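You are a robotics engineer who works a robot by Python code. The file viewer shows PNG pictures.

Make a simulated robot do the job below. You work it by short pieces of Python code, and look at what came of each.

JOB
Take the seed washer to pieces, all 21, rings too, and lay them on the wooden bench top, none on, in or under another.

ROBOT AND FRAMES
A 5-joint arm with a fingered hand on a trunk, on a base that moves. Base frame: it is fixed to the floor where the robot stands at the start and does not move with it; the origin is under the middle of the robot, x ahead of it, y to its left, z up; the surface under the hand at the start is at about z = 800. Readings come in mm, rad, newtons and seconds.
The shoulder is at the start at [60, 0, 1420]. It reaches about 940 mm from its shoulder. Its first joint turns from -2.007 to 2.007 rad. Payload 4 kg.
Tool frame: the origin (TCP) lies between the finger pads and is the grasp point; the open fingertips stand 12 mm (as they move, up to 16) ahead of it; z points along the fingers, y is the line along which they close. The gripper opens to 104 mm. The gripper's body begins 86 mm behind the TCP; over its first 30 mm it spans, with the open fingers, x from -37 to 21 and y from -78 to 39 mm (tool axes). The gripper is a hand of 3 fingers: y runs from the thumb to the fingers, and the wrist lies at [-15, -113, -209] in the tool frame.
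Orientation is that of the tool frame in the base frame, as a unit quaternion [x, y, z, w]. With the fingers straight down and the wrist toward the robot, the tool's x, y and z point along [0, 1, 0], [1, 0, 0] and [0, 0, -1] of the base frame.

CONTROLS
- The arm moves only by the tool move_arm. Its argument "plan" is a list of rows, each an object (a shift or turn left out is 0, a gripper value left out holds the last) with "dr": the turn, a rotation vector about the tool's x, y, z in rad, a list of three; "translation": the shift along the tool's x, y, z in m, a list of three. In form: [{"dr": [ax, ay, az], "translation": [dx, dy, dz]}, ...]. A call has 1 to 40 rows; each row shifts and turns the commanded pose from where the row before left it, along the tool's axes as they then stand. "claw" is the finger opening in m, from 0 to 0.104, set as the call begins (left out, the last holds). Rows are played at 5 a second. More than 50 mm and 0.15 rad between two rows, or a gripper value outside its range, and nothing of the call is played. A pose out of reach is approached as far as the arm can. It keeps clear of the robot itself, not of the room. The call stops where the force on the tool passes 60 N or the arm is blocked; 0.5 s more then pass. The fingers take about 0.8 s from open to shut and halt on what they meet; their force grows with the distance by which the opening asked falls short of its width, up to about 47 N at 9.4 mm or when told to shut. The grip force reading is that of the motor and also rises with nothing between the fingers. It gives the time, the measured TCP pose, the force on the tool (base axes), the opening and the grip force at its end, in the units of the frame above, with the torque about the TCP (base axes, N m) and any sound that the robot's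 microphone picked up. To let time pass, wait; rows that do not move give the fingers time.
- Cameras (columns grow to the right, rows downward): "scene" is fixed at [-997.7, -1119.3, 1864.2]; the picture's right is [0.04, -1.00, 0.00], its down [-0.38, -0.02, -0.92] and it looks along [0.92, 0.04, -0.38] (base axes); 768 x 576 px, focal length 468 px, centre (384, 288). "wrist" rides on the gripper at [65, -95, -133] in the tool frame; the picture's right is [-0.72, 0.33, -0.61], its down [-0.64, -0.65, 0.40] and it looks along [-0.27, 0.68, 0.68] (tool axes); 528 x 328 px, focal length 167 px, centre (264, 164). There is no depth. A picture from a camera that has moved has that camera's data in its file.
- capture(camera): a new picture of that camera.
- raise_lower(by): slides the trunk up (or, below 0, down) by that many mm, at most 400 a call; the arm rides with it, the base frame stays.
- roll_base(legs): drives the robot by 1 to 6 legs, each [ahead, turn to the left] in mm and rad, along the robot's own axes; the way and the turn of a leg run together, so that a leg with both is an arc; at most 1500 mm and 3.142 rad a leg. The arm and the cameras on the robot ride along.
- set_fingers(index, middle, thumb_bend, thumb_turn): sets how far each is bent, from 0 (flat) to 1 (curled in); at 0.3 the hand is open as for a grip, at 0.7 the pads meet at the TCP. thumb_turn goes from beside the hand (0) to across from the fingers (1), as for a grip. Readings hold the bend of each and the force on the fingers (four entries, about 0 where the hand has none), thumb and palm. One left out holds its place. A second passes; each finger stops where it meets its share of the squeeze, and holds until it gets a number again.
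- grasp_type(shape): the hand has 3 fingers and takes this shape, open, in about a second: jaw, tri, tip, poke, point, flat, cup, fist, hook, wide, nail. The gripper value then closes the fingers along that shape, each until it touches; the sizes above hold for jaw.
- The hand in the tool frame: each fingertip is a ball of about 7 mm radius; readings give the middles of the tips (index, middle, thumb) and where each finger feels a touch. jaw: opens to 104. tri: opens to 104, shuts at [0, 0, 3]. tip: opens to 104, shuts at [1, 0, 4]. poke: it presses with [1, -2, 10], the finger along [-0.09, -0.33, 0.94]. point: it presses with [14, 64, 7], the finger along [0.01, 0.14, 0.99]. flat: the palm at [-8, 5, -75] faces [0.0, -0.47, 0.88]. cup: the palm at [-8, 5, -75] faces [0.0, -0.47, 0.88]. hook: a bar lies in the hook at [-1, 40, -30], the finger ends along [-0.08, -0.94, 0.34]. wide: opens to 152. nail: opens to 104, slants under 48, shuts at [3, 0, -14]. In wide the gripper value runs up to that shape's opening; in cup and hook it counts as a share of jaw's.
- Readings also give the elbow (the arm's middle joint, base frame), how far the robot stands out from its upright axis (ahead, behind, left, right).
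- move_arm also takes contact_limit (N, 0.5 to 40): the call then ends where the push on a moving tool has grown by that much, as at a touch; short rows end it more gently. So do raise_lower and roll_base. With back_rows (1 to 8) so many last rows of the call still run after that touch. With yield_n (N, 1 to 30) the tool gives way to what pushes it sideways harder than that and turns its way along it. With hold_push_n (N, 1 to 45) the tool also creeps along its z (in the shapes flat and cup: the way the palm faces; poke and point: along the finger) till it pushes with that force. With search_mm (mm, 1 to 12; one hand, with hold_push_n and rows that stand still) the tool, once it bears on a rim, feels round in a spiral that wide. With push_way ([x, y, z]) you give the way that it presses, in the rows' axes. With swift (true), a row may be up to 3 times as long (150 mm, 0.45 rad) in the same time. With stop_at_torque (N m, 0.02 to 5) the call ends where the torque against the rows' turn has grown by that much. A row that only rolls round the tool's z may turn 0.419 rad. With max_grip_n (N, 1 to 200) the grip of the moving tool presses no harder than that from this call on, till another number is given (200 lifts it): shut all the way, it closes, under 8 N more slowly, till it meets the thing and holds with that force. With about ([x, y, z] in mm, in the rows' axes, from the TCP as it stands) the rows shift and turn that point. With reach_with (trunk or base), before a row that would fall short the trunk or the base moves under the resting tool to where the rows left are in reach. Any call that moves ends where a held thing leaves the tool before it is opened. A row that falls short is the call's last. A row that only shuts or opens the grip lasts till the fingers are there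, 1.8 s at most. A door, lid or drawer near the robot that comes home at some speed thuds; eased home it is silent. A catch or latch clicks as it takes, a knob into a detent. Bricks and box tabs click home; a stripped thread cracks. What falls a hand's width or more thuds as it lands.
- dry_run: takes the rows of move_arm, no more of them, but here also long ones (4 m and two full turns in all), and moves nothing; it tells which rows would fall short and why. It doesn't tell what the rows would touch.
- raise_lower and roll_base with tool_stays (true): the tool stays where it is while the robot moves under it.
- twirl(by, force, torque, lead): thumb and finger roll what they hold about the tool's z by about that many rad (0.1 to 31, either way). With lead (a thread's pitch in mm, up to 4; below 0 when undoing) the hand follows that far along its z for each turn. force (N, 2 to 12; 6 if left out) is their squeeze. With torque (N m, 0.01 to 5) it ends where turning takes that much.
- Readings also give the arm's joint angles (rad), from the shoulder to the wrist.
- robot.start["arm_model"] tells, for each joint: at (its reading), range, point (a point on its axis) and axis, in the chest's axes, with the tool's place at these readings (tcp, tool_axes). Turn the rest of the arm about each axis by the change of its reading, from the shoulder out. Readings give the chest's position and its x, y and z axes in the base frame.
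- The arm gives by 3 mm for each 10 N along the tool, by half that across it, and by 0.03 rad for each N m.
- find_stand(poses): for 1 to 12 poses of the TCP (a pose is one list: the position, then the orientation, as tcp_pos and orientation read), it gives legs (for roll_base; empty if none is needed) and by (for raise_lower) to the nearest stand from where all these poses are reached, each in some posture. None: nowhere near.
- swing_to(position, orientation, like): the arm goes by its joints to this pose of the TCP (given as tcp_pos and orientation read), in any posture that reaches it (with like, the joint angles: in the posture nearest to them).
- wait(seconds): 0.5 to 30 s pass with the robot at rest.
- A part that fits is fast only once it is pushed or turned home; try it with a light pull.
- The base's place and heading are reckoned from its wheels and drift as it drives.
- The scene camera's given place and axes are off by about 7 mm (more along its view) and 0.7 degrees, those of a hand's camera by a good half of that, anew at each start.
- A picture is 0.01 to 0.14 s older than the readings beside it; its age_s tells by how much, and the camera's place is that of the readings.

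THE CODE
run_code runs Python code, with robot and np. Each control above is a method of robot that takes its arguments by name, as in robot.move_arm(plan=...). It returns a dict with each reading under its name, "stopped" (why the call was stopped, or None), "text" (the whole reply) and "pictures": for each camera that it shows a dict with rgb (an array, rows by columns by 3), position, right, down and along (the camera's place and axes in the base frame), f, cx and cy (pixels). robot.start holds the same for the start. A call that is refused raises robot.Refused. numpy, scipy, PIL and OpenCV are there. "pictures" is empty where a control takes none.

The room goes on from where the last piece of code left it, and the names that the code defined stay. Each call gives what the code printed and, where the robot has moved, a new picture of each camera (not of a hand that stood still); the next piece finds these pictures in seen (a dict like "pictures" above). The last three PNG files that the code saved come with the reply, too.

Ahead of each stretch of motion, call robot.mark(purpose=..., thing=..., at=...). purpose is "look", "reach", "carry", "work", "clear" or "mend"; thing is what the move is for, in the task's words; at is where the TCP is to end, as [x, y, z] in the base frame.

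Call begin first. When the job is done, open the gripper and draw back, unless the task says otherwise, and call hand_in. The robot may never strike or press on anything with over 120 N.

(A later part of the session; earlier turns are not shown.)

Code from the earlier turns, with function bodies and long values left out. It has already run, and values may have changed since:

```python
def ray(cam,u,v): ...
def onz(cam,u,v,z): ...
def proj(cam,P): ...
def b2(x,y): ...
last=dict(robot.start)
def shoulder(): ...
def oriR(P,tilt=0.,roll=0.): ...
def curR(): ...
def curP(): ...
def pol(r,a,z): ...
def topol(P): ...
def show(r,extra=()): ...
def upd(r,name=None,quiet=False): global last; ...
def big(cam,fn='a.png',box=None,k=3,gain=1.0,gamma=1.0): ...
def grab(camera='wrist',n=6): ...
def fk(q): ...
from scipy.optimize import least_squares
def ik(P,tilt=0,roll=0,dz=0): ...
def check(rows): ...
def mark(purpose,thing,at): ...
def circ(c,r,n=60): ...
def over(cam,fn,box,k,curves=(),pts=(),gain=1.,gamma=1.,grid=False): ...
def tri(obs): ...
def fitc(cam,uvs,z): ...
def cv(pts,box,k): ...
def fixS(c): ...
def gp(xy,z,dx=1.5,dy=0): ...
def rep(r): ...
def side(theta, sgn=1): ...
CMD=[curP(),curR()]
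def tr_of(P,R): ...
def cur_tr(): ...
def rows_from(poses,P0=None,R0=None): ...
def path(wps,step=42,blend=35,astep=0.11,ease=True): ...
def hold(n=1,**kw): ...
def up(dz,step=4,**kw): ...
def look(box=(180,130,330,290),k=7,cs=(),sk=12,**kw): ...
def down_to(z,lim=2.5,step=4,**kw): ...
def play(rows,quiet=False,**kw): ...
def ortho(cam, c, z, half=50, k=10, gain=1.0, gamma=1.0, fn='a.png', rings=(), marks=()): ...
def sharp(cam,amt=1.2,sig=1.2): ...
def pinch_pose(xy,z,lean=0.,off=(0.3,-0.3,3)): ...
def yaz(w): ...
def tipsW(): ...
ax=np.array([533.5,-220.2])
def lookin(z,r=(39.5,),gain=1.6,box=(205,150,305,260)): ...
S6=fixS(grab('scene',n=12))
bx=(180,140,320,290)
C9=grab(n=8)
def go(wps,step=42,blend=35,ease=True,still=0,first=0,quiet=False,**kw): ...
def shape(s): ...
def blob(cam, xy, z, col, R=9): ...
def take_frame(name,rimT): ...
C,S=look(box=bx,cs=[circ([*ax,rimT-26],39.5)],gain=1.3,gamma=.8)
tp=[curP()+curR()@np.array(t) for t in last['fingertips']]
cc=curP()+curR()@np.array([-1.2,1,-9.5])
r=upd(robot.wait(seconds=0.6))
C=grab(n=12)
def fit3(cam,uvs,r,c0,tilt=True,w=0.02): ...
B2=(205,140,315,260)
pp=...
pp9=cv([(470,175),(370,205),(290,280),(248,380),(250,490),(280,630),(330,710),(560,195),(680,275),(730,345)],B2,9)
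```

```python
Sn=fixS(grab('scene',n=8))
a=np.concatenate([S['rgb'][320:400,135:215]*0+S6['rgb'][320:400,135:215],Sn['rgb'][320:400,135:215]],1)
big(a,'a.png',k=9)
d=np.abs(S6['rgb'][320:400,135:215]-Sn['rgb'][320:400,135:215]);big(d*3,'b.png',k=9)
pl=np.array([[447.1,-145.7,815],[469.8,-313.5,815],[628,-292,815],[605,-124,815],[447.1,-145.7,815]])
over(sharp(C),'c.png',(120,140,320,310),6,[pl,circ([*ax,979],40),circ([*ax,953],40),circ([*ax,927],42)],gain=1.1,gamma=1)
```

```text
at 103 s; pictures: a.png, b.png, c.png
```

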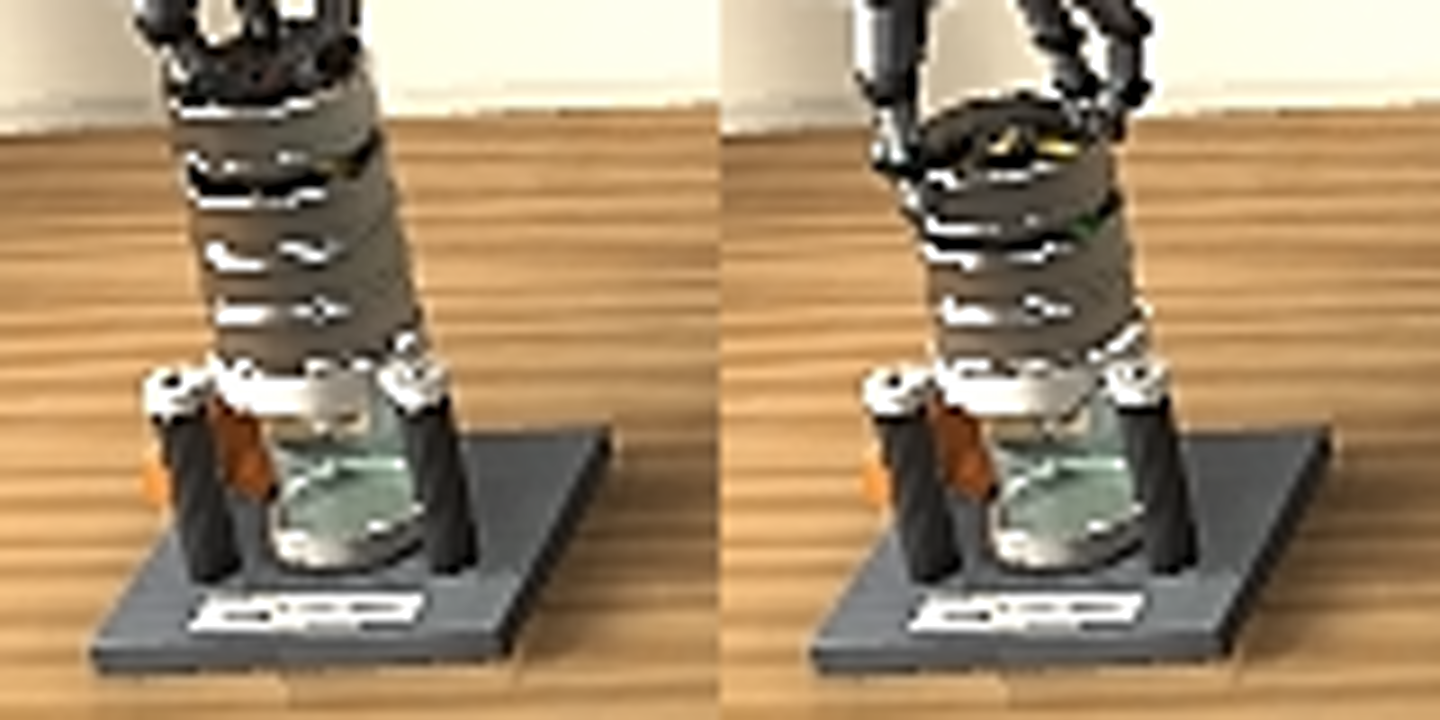

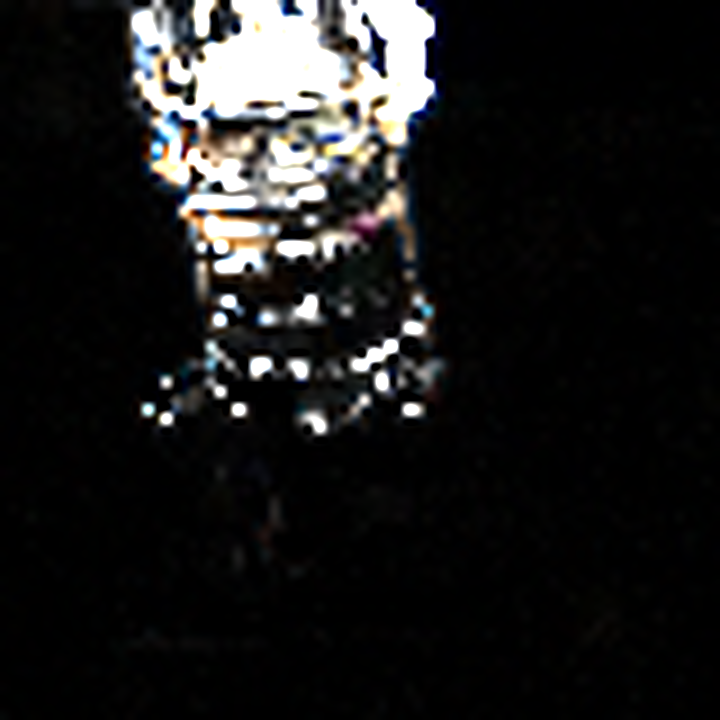

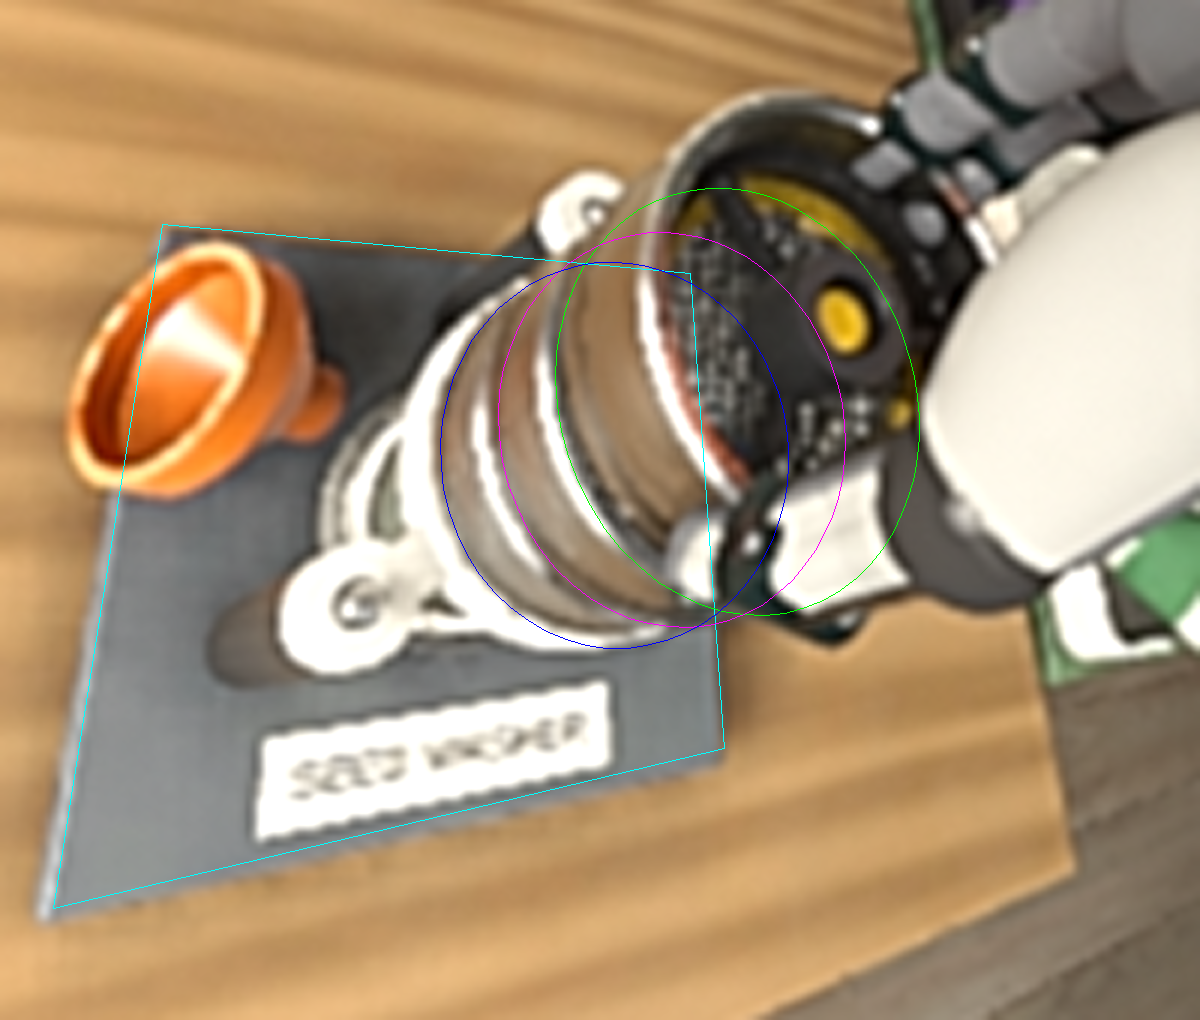

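```python
mark('mend','second sieve frame',CMD[0]+[0,0,-9])
down_to(CMD[0][2]-13,lim=3,step=3)
print(last['fingertips'])
hold(1,claw=0.092)
print(last['fingertips'])
C=grab(n=8)
over(sharp(C),'a.png',B2,9,[circ([*ax,1005],39.5)],pts=tipsW(),gain=1.3,gamma=.8)
Sn=fixS(grab('scene',n=4));over(Sn,'b.png',(135,310,215,400),10)
```

```text
t 104.5 tcp [534.3, -220.0, 996.9] err [ 0.2 -1.   0. ] [-1. -6. -4.] F [0.6, -0.1, 0.7] T [-0.05, -0.02, 0.01] w 76.0 ff [9.3, 8.2, 0.0, 0.0, 17.0, 0.0]
  !! touch: [[5.5, 41.5, -4.4], [-10.2, 40.6, 6.4], [1.1, -38.1, 3.7]]
  !! stopped in row 5: the force on the tool changed by as much as was asked; the commanded pose now lies on the row's line, as far along as the tool got
[[5.8, 43.5, 5.7], [-11.3, 41.9, 4.1], [1.0, -40.0, 3.7]]
t 105.8 tcp [534.3, -219.9, 996.7] err [ 0.2 -0.9 -0.2] [ 0. -4. -4.] F [-0.4, 0.2, 0.3] T [0.02, 0.0, -0.02] w 94.3 ff [0.1, 0.0, 0.1, 0.1, 0.1, 0.0]
  !! mean force: [0.06, -0.41, 0.64]
[[5.7, 55.1, 3.7], [-12.0, 53.7, 4.8], [-0.6, -54.1, 3.4]]
at 106 s; pictures: scene, wrist, a.png, b.png
```

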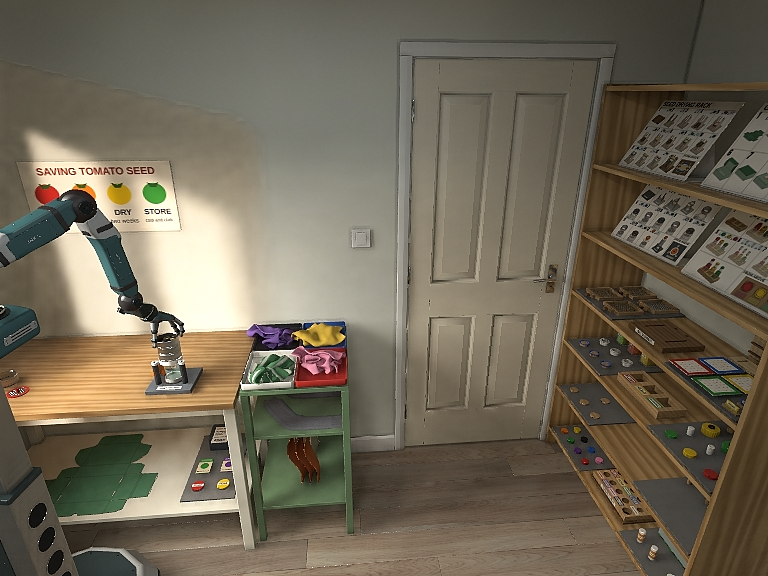

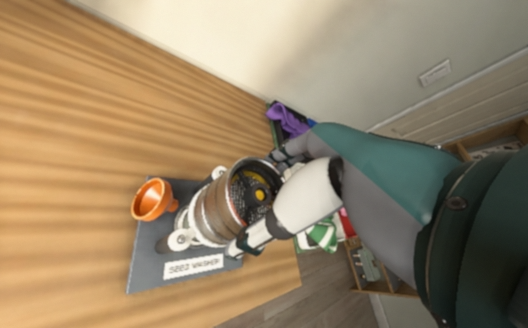

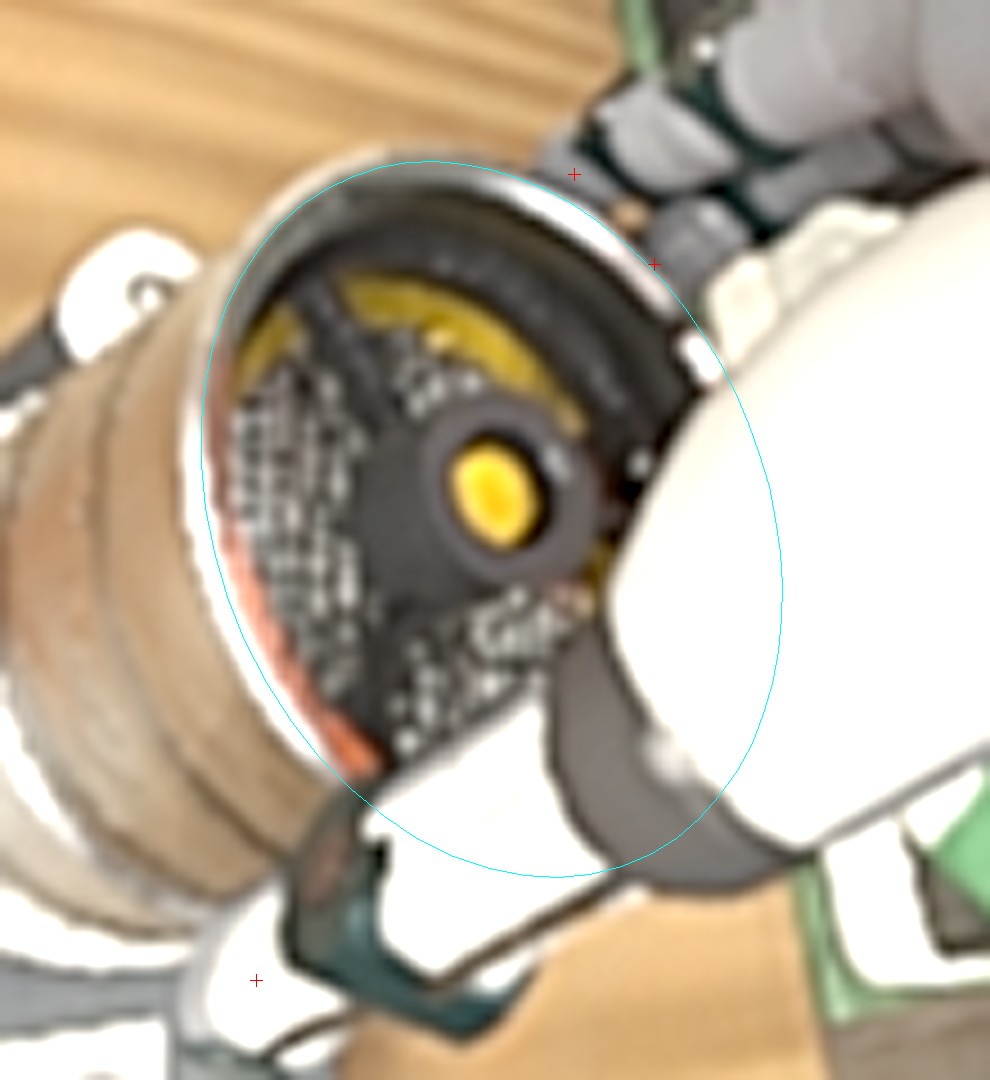

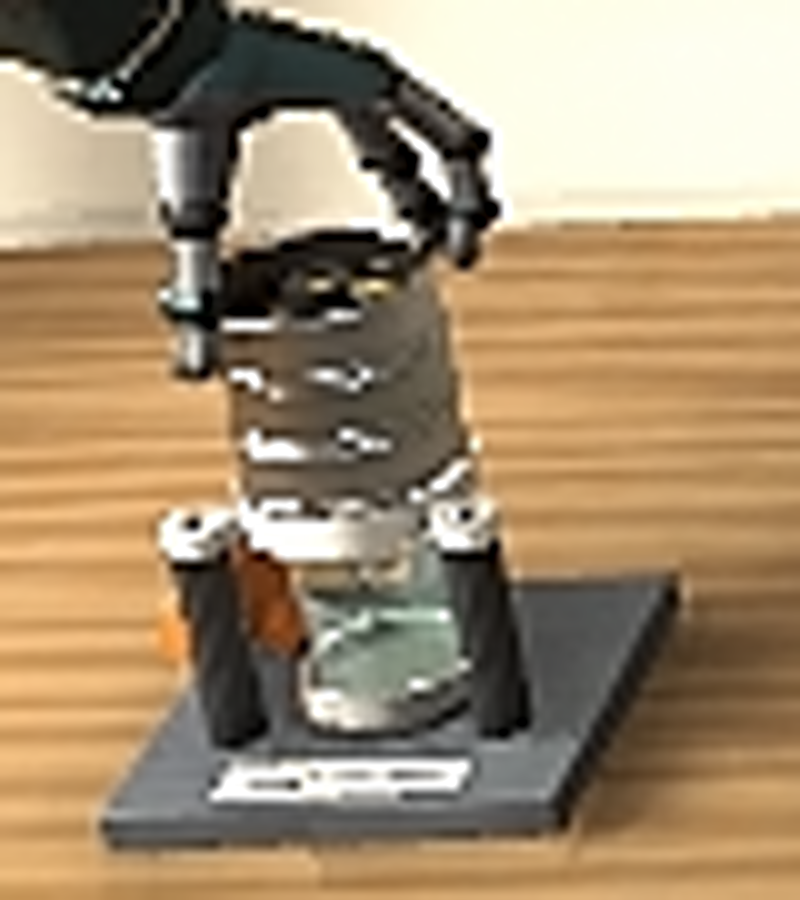

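```python
def grip(n,tries=3):
    hold(2,claw=0,max_grip_n=n)
    for i in range(tries):
        ff=last['finger forces']
        if min(ff[0]+ff[1],ff[4])>0.7*n: break
        hold(2)
    print('  tips',last['fingertips'])
P=CMD[0]+CMD[1]@np.array([2.5,-0.5,3.5])
mark('mend','second sieve frame',P)
go([P])
grip(14)
C=grab(n=8)
over(sharp(C),'a.png',B2,9,pts=tipsW(),gain=1.3,gamma=.8)
```

```text
t 106.5 tcp [535.8, -219.3, 995.0] err [ 1.1 -2.7  1.6] [ 0. -4. -4.] F [0.2, 0.4, 0.1] T [-0.03, 0.0, 0.0] w 93.0 ff [0.1, 0.1, 0.1, 0.0, 0.0, 0.0]
t 107.9 tcp [535.6, -218.8, 994.9] err [ 0.9 -2.2  1.5] [-1. -3. -4.] F [-1.1, -0.4, 0.0] T [0.0, 0.0, 0.04] w 76.5 ff [8.5, 3.7, 0.0, 0.0, 12.3, 0.0]
  !! mean force: [0.1, -0.12, 0.16]
  !! touch: [[6.3, 40.5, 3.8], [-9.0, 40.0, 4.2], [-0.4, -40.5, 3.1]]
  tips [[6.2, 43.8, 3.6], [-10.6, 45.1, 3.5], [0.3, -45.8, 3.3]]
at 108 s; pictures: scene, wrist, a.png
```

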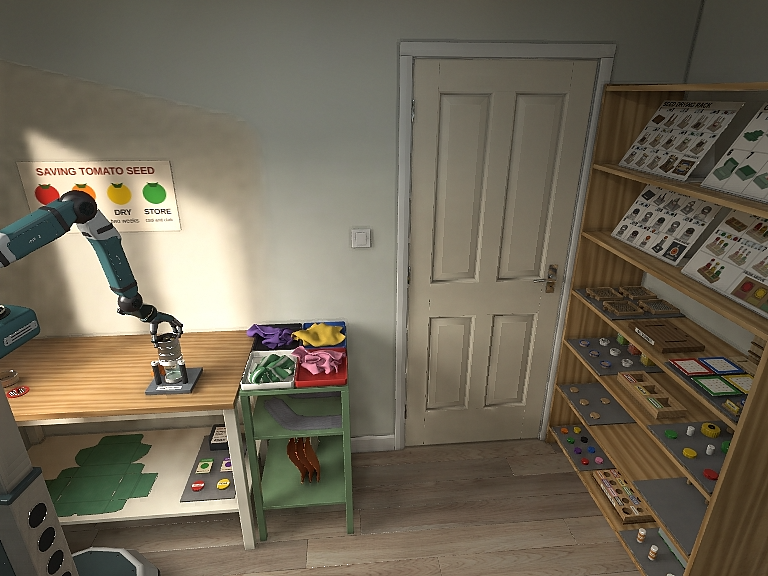

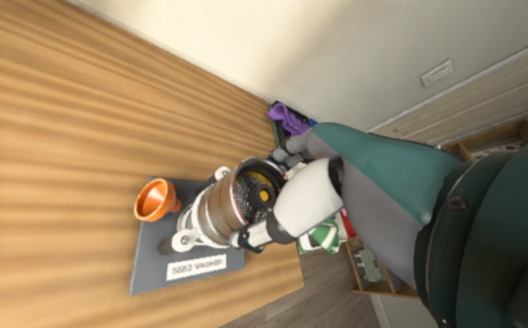

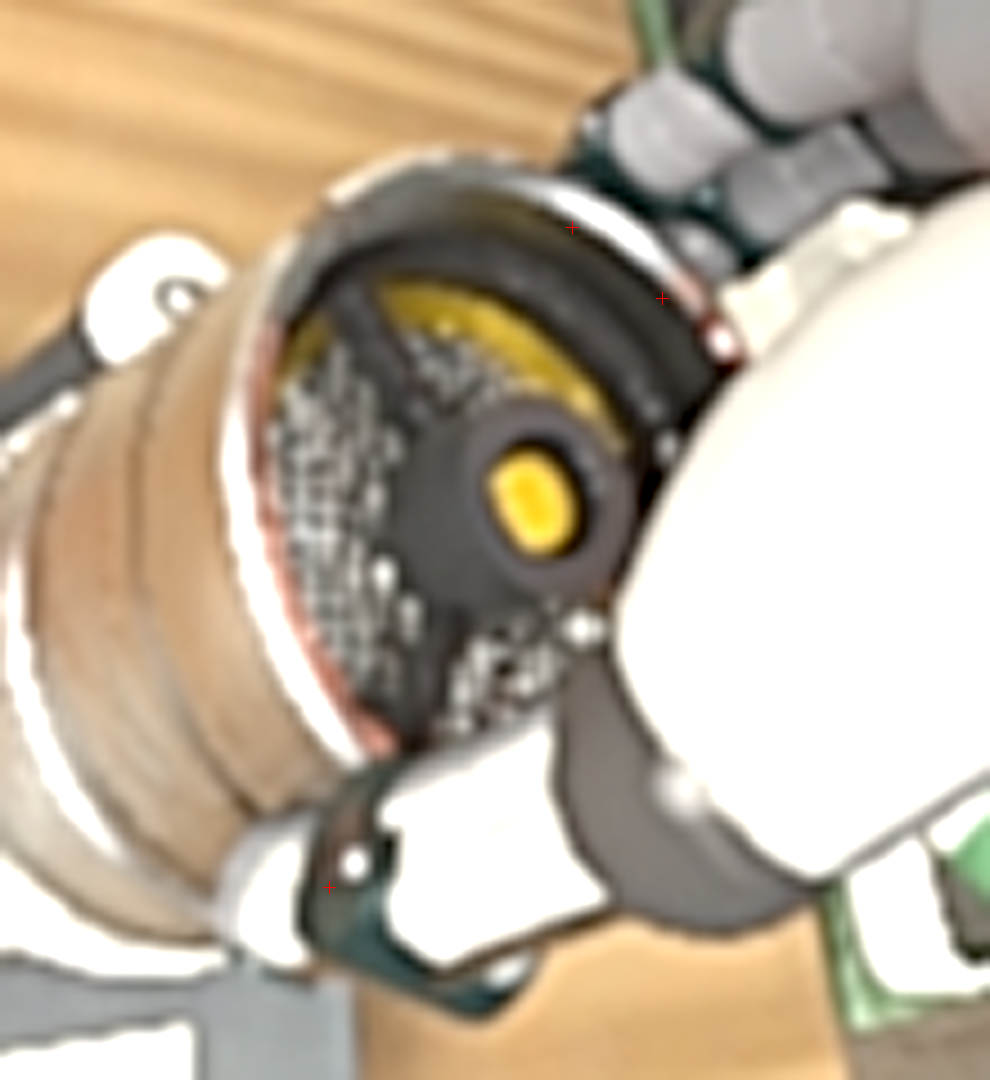

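```python
lidc=np.array([406.5,517.3])
def tipgap(): 
    t=last['fingertips'];return (t[0][1]+t[1][1])/2-t[2][1]
def to_lid(name):
    g=gp(lidc,853,dx=1.2)
    mark('carry',name,g)
    P=CMD[0]
    up(9,step=3.5,contact_limit=5)
    assert not last['stopped'] and 87<tipgap()<93,last['fingertips']
    go([[P[0],P[1],P[2]+40],pol(540,-8,P[2]+38),pol(590,30,(P[2]+900)/2),[g[0],g[1],895],g],step=40,blend=50)
    assert not last['stopped'] and 87<tipgap()<93,last['fingertips']
def press(name):
    mark('work','ring out of the '+name,gp(lidc,832))
    P=CMD[0]
    r=go([[P[0],P[1],822]],step=3.5,ease=False,contact_limit=12,max_grip_n=20)
    return 'pop' in r['text']
to_lid('second sieve frame')
C=grab(n=4);over(sharp(C),'b.png',bx,6,[circ([*lidc,809.5],42)],gain=1.5,gamma=.8)
print(press('second sieve frame'),tipgap())
C=grab(n=4);over(sharp(C),'a.png',bx,6,[circ([*lidc,809.5],42)],gain=1.5,gamma=.8)
```

```text
t 108.9 tcp [536.4, -218.0, 1002.0] err [ 1.7 -1.4 -0.4] [ 0. -4. -4.] F [-0.5, 0.7, -1.8] T [-0.02, 0.01, 0.0] w 76.5 ff [8.4, 3.6, 0.0, 0.0, 12.2, 0.0]
  !! touch: [[5.5, 39.5, 4.3], [-9.7, 39.8, 4.3], [-0.9, -40.0, 3.8]]
t 114.2 tcp [407.2, 517.2, 854.4] err [ 1.7 -0.8  1.4] [-2.  1. -5.] F [0.6, -0.2, -0.9] T [0.01, 0.01, -0.02] w 76.4 ff [8.7, 2.7, 0.0, 0.1, 10.9, 0.1]
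  !! touch: [[4.2, 41.0, 4.1], [-9.4, 37.7, 4.5], [0.1, -38.5, 4.3]]
t 116.5 tcp [408.5, 518.0, 838.1] err [2.1 0.4 0. ] [ 6. -2. -6.] F [-0.5, 0.6, 0.5] T [0.01, 0.0, 0.05] w 73.1 ff [14.4, 4.9, 0.0, 0.0, 18.2, 0.1]
  !! touch: [[4.6, 39.8, 4.4], [-9.1, 37.3, 3.9], [0.5, -39.6, 2.7]]
  !! heard: pop
  !! stopped in row 9: the force on the tool changed by as much as was asked; the commanded pose now lies on the row's line, as far along as the tool got
True 87.85
at 116 s; pictures: scene, wrist, b.png, a.png
```

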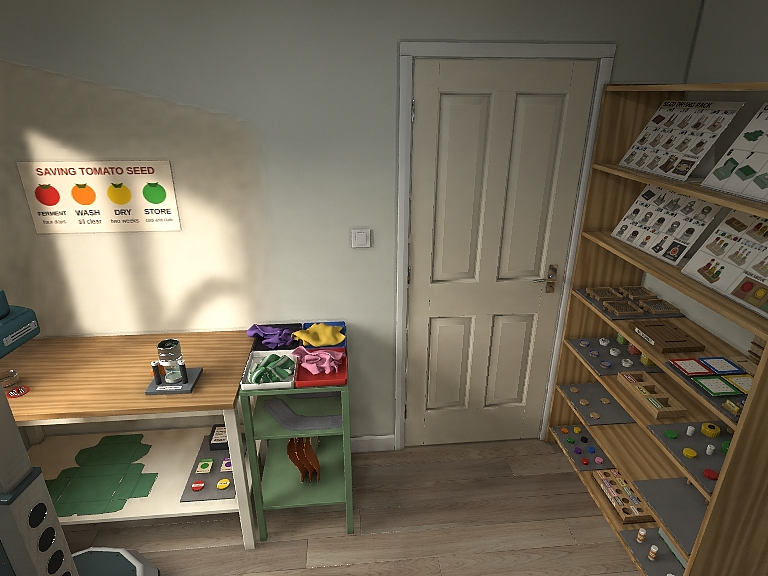

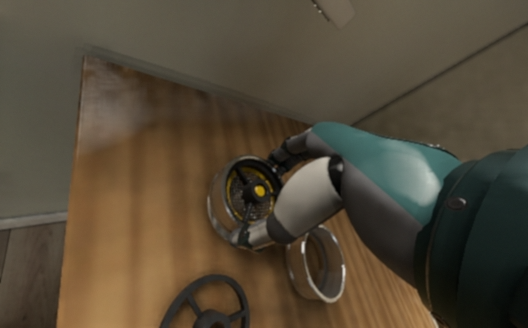

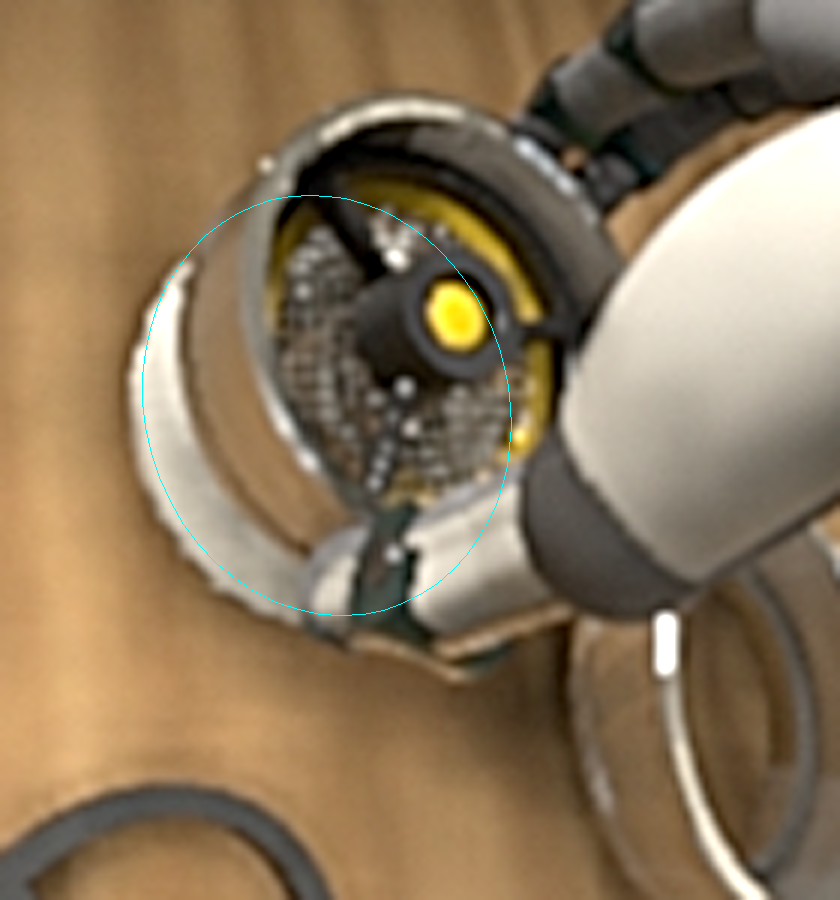

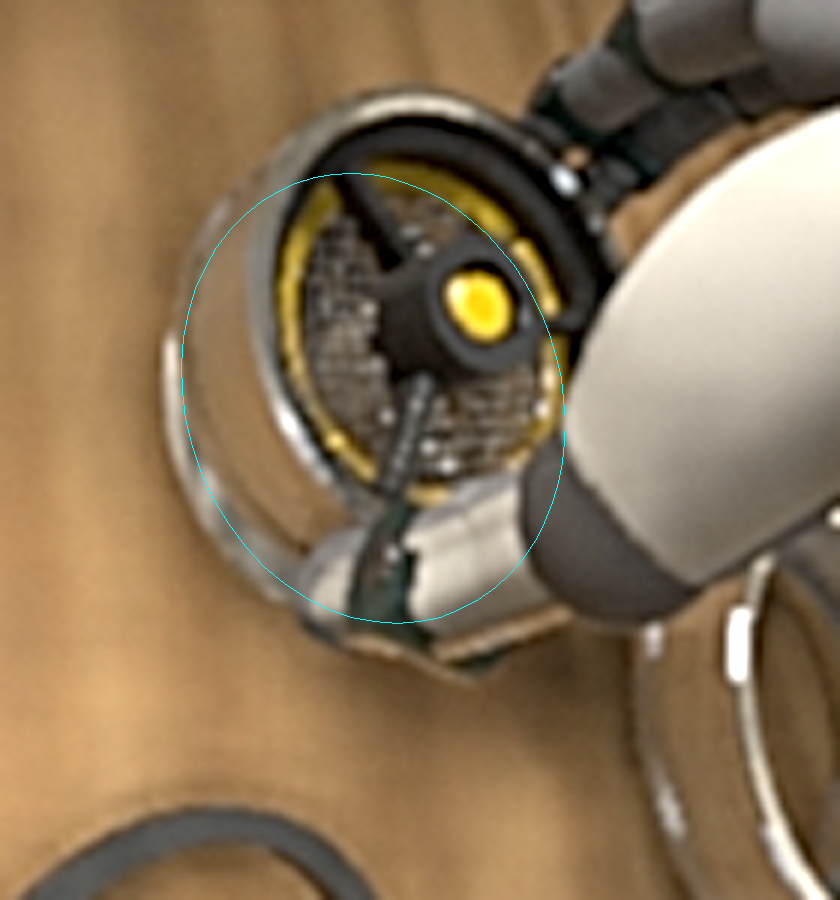

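```python
def postpx(cam,col,c0=(260,193),R=12):
    a=cam['rgb'].astype(np.float32);sc=a@np.array(col,np.float32)
    v,u=np.mgrid[0:a.shape[0],0:a.shape[1]]+0.5
    near=np.hypot(u-c0[0],v-c0[1])<R
    m=(sc>0.7*sc[near].max())&near
    return np.round([u[m].mean(),v[m].mean()],1),int(m.sum())
YEL=(1,1,-2)
print(postpx(C,YEL))
P=CMD[0]+CMD[1]@np.array([7.5,0.5,5.0])
mark('mend','second sieve frame',P)
go([P],first=1,claw=0.09,step=5,ease=False)
grip(20)
C=grab(n=4);print(postpx(C,YEL,(268,194)));over(sharp(C),'a.png',bx,6,[circ([*lidc,809.5],42)],gain=1.5,gamma=.8)
```

```text
(array([260.5, 191. ]), 48)
t 118.1 tcp [401.8, 521.9, 831.7] err [ 1.3 -0.4 -1.4] [-0. -0. -1.] F [-0.6, -0.2, 1.1] T [0.01, 0.0, -0.01] w 90.5 ff [0.1, 0.0, 0.0, 0.0, 0.0, 0.0]
t 119.4 tcp [401.7, 522.1, 831.9] err [ 1.2 -0.2 -1.2] [-0. -0. -1.] F [0.3, 0.4, -0.4] T [-0.01, 0.0, 0.01] w 76.9 ff [12.9, 5.6, 0.0, 0.1, 18.7, 0.0]
  !! mean force: [0.02, -0.08, 0.06]
  !! touch: [[6.3, 38.6, 4.2], [-9.5, 39.3, 3.5], [0.3, -41.1, 2.6]]
  tips [[5.9, 42.7, 4.1], [-10.8, 43.9, 4.2], [-0.7, -45.4, 2.4]]
(array([269.6, 193.4]), 47)
at 119 s; pictures: scene, wrist, a.png
```

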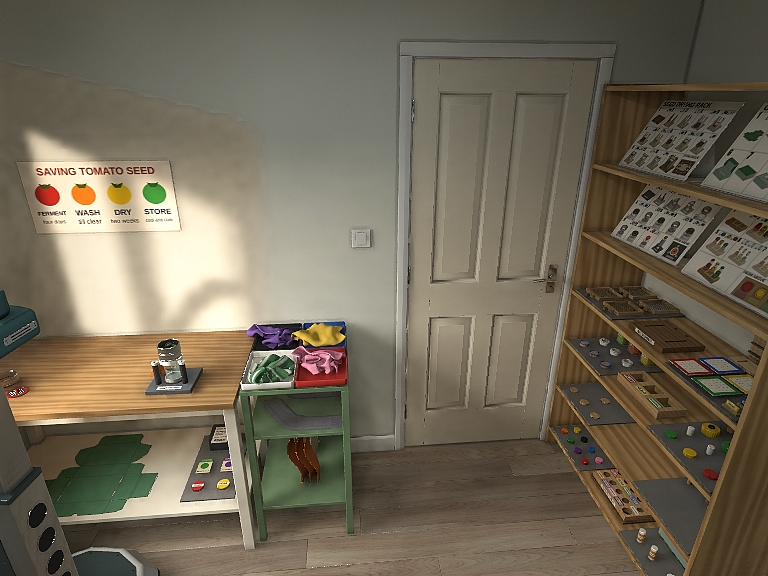

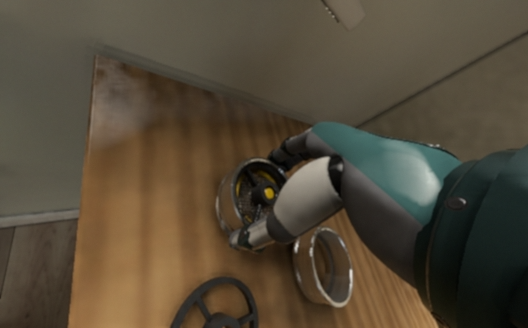

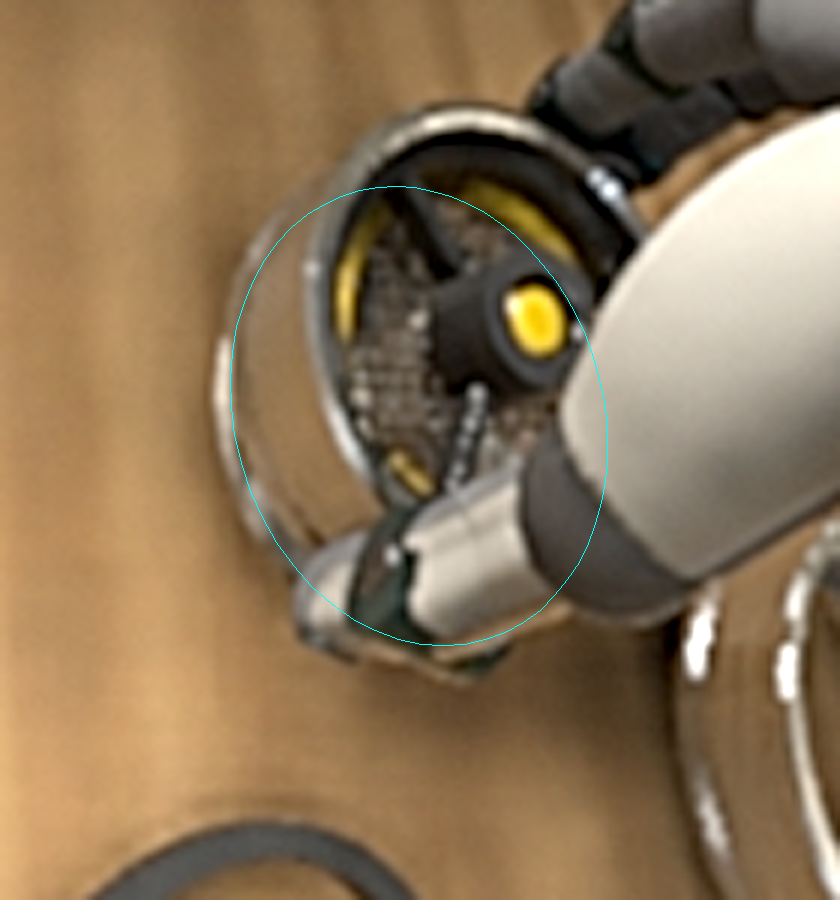

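```python
def set_frame(name,xy,col,via=()):
    g=gp(xy,833,dx=1.2)
    mark('carry',name,gp(xy,822,dx=1.2))
    P=CMD[0]
    go([[P[0],P[1],878],*via,[g[0],g[1],876],g],step=28,blend=18)
    down_to(814,lim=3,step=3)
    C=grab(n=4);print(postpx(C,col,(263,195)),tipgap());over(sharp(C),'a.png',bx,6,gain=1.5,gamma=.8)
set_frame('second sieve frame',pol(625,35.3,0)[:2],YEL)
```

```text
t 122.5 tcp [571.0, 361.6, 831.2] err [ 1.6 -0.8 -1.8] [-3. -5.  0.] F [-0.2, 0.0, -1.4] T [0.01, 0.0, -0.02] w 75.1 ff [14.4, 2.5, 0.0, 0.0, 16.9, 0.0]
  !! touch: [[5.3, 39.4, 4.6], [-9.5, 35.3, 3.2], [1.4, -39.3, 3.3]]
t 123.7 tcp [570.6, 363.7, 828.5] err [0.4 1.7 0. ] [ 2. -4. -0.] F [0.1, 0.8, -0.8] T [0.02, 0.0, 0.02] w 74.7 ff [14.5, 2.7, 0.1, 0.0, 16.9, 0.0]
  !! touch: [[5.9, 39.7, 3.8], [-9.3, 36.2, 3.8], [1.0, -39.9, 3.5]]
  !! stopped in row 3: the force on the tool changed by as much as was asked; the commanded pose now lies on the row's line, as far along as the tool got
(array([253.1, 191.2]), 15) 87.05000000000001
at 124 s; pictures: scene, wrist, a.png
```

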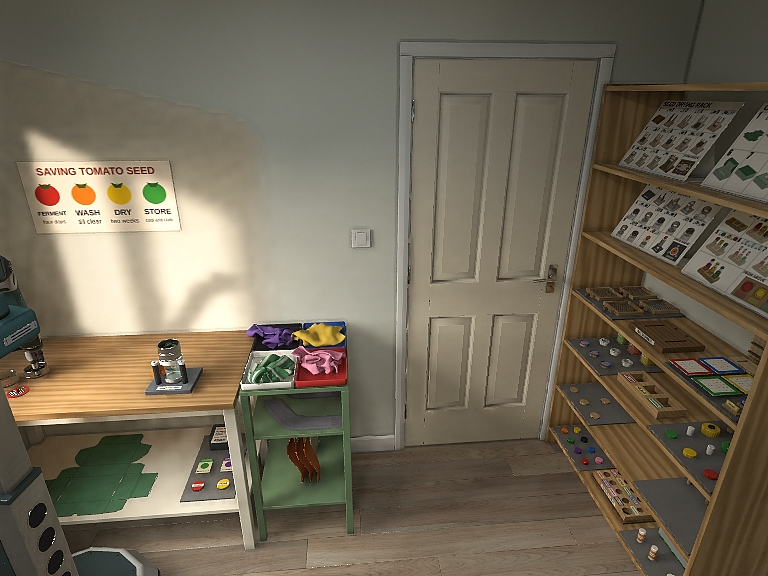

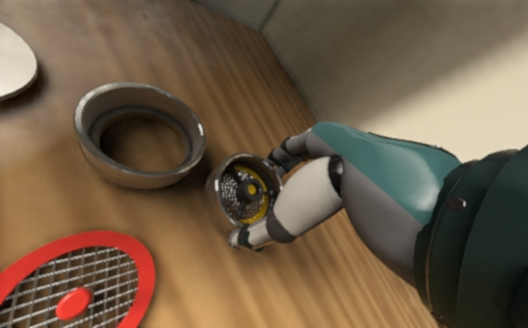

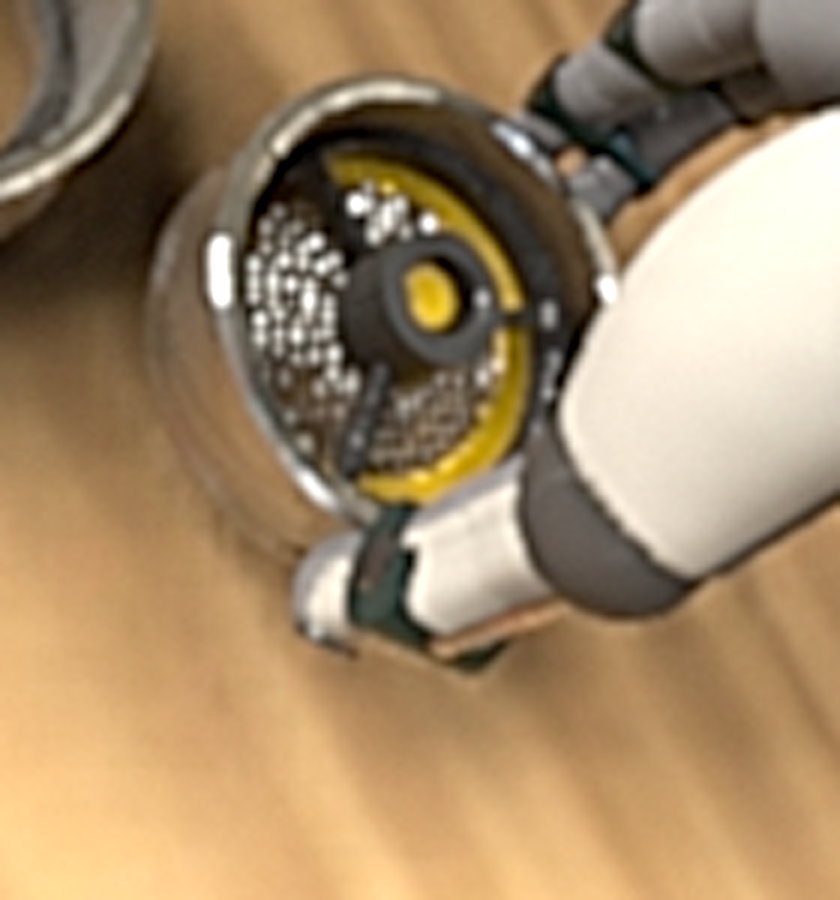

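```python
C=grab(n=10)
pp=cv([(385,85),(310,105),(255,160),(222,240),(225,310),(255,400),(300,475),(345,510),(450,100),(520,145),(575,210),(607,280)],bx,6)
for z in (830,833,836): print(z,fitc(C,pp,z))
print(fit3(C,pp,38,[565,370,833]))
c2=fitc(C,pp,833)[0][:2];print(curR().T@(np.r_[c2,833]-curP()))
over(sharp(C),'a.png',(60,60,320,290),5,[circ([*c2,833],40),circ([*c2,807],40),circ([*c2,800],35),circ([497,446,833],40),circ([497,446,807],40)],gain=1.5,gamma=.8)
Sn=fixS(grab('scene',n=4));over(Sn,'b.png',(0,340,70,400),14,[circ([*c2,833],40),circ([497,446,833],40)])
```

```text
830 (array([566.74, 371.06,  39.82]), np.float64(0.4813161598688964))
833 (array([564.2 , 370.88,  38.9 ]), np.float64(0.47023443710180146))
836 (array([561.66, 370.7 ,  37.99]), np.float64(0.45915271439523764))
(array([561.55, 370.69, 836.19,   0.  ,   0.01]), np.float64(0.39531844831388696))
[ 9.52 -1.26 -4.52]
at 124 s; pictures: a.png, b.png
```

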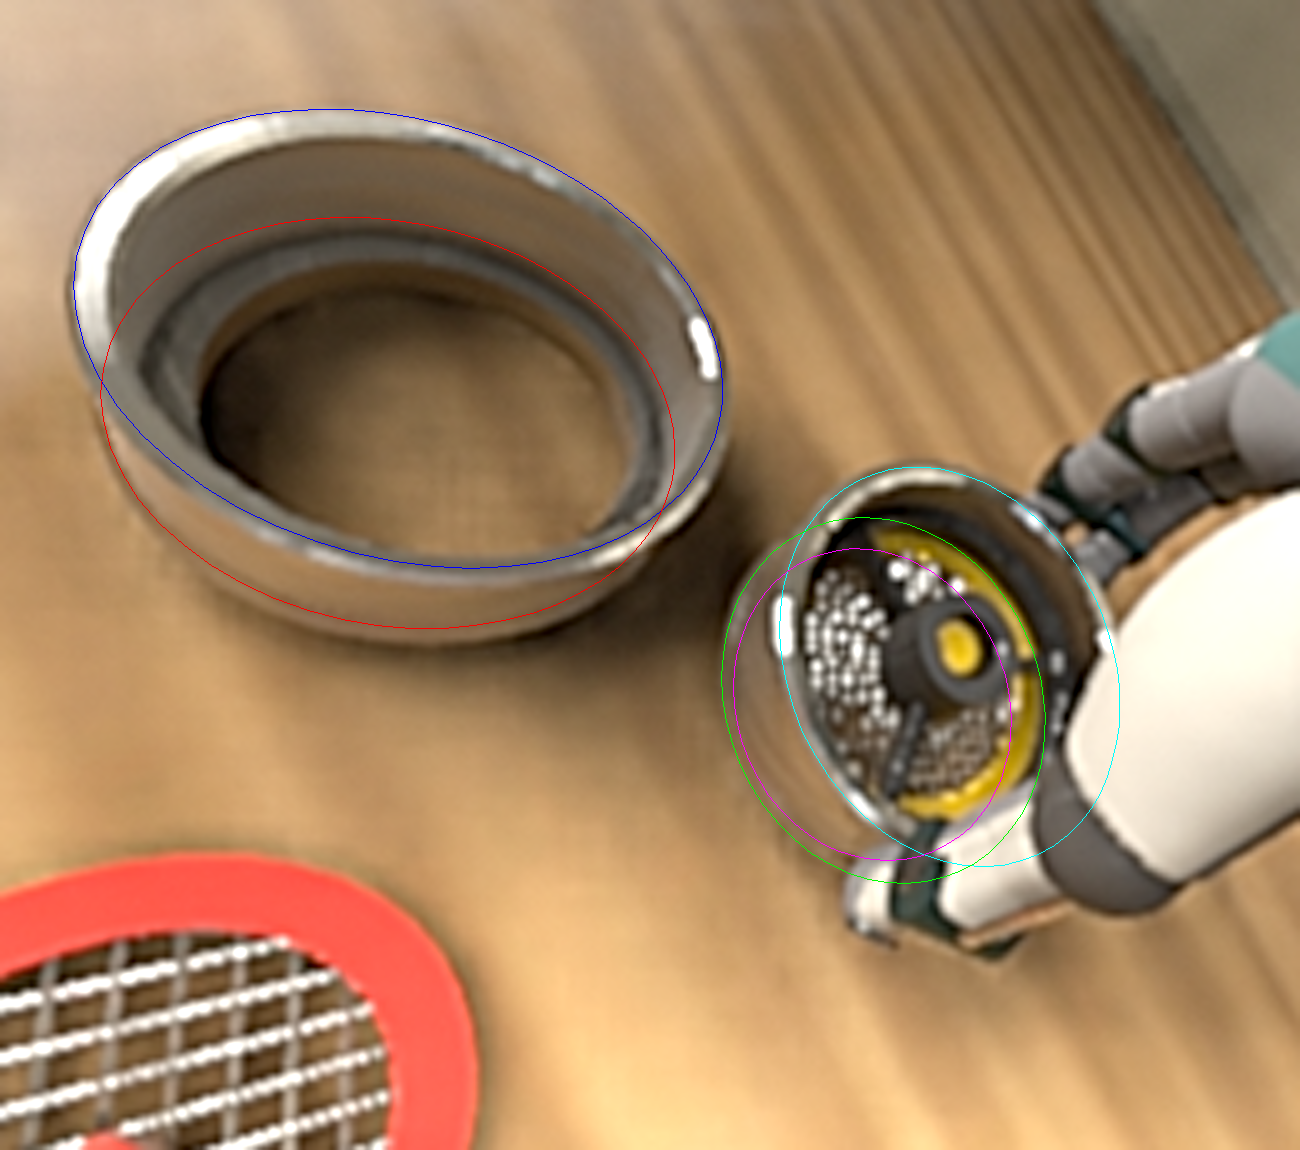

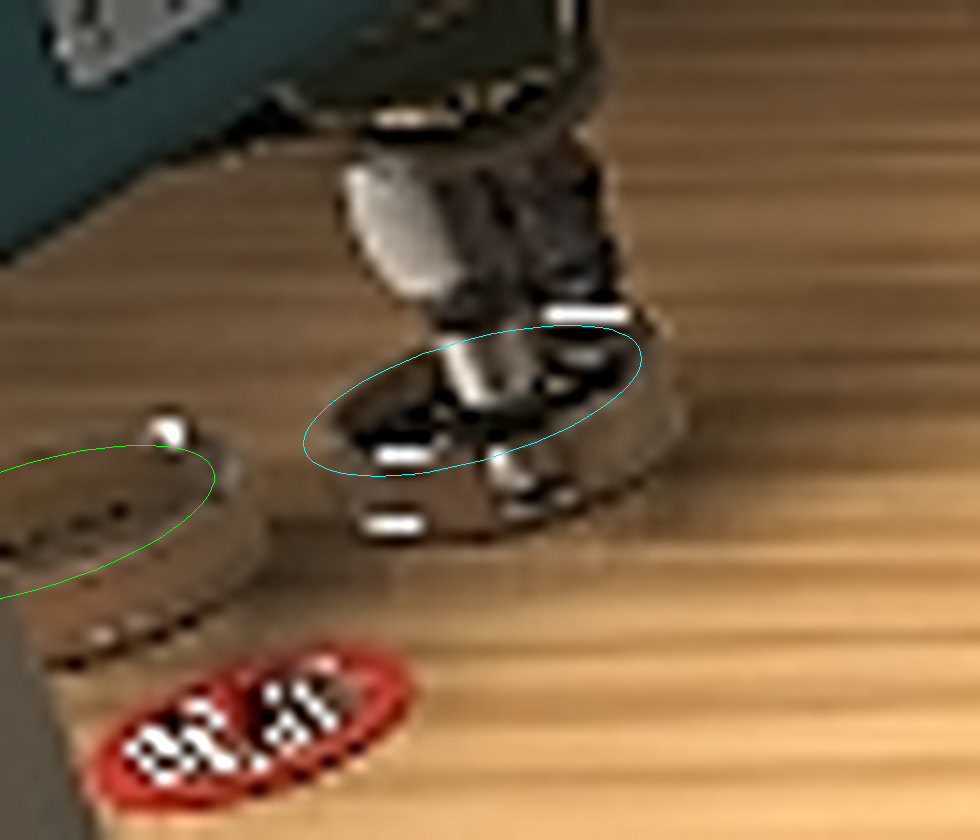

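```python
OFF=(0.2,0.2,3)
def frame_to_hub(name,col,uc):
    mark('clear',name+' sieve frame',CMD[0]+[0,0,30])
    w=pinch_pose(uc,855,10,OFF);P=CMD[0]
    go([[P[0],P[1],842],w],first=1,claw=0.1,step=20,blend=10)
    mark('reach',name+' sieve ring',pinch_pose(uc,823.4,19,OFF))
    shape('tip')
    go([pinch_pose(uc,844,19,OFF)],claw=0.026,step=10,still=1)
    C=grab(n=8)
    ortho(sharp(C),uc,831,gain=2,gamma=.8,fn='a.png',rings=(12,),marks=[(*t[:2],7) for t in tipsW()[::2]],k=10,half=45)
    print(tipsW(),(tipsW()[0]+tipsW()[2])/2);return C
uc=np.array([563.8,370.8])
C=frame_to_hub('yellow',YEL,uc)
```

```text
t 126.4 tcp [565.2, 369.8, 857.8] err [ 1.3 -0.3 -0.1] [-1. -4.  2.] F [-0.2, 0.2, -0.7] T [0.03, 0.0, 0.02] w 96.2 ff [0.0, 0.0, 0.0, 0.0, 0.1, 0.0]
t 129.5 tcp [565.2, 369.7, 845.4] err [ 1.4  0.1 -1.4] [ 4. -5. -0.] F [0.6, -0.1, -0.3] T [-0.01, 0.05, -0.03] w 24.7 ff [0.1, 0.0, 0.0, 0.0, 0.0, 0.0]
[array([584.78, 374.52, 841.1 ]), array([565.19, 345.64, 886.69]), array([544.25, 367.08, 842.49])] [564.52 370.8  841.79]
at 130 s; pictures: scene, wrist, a.png
```

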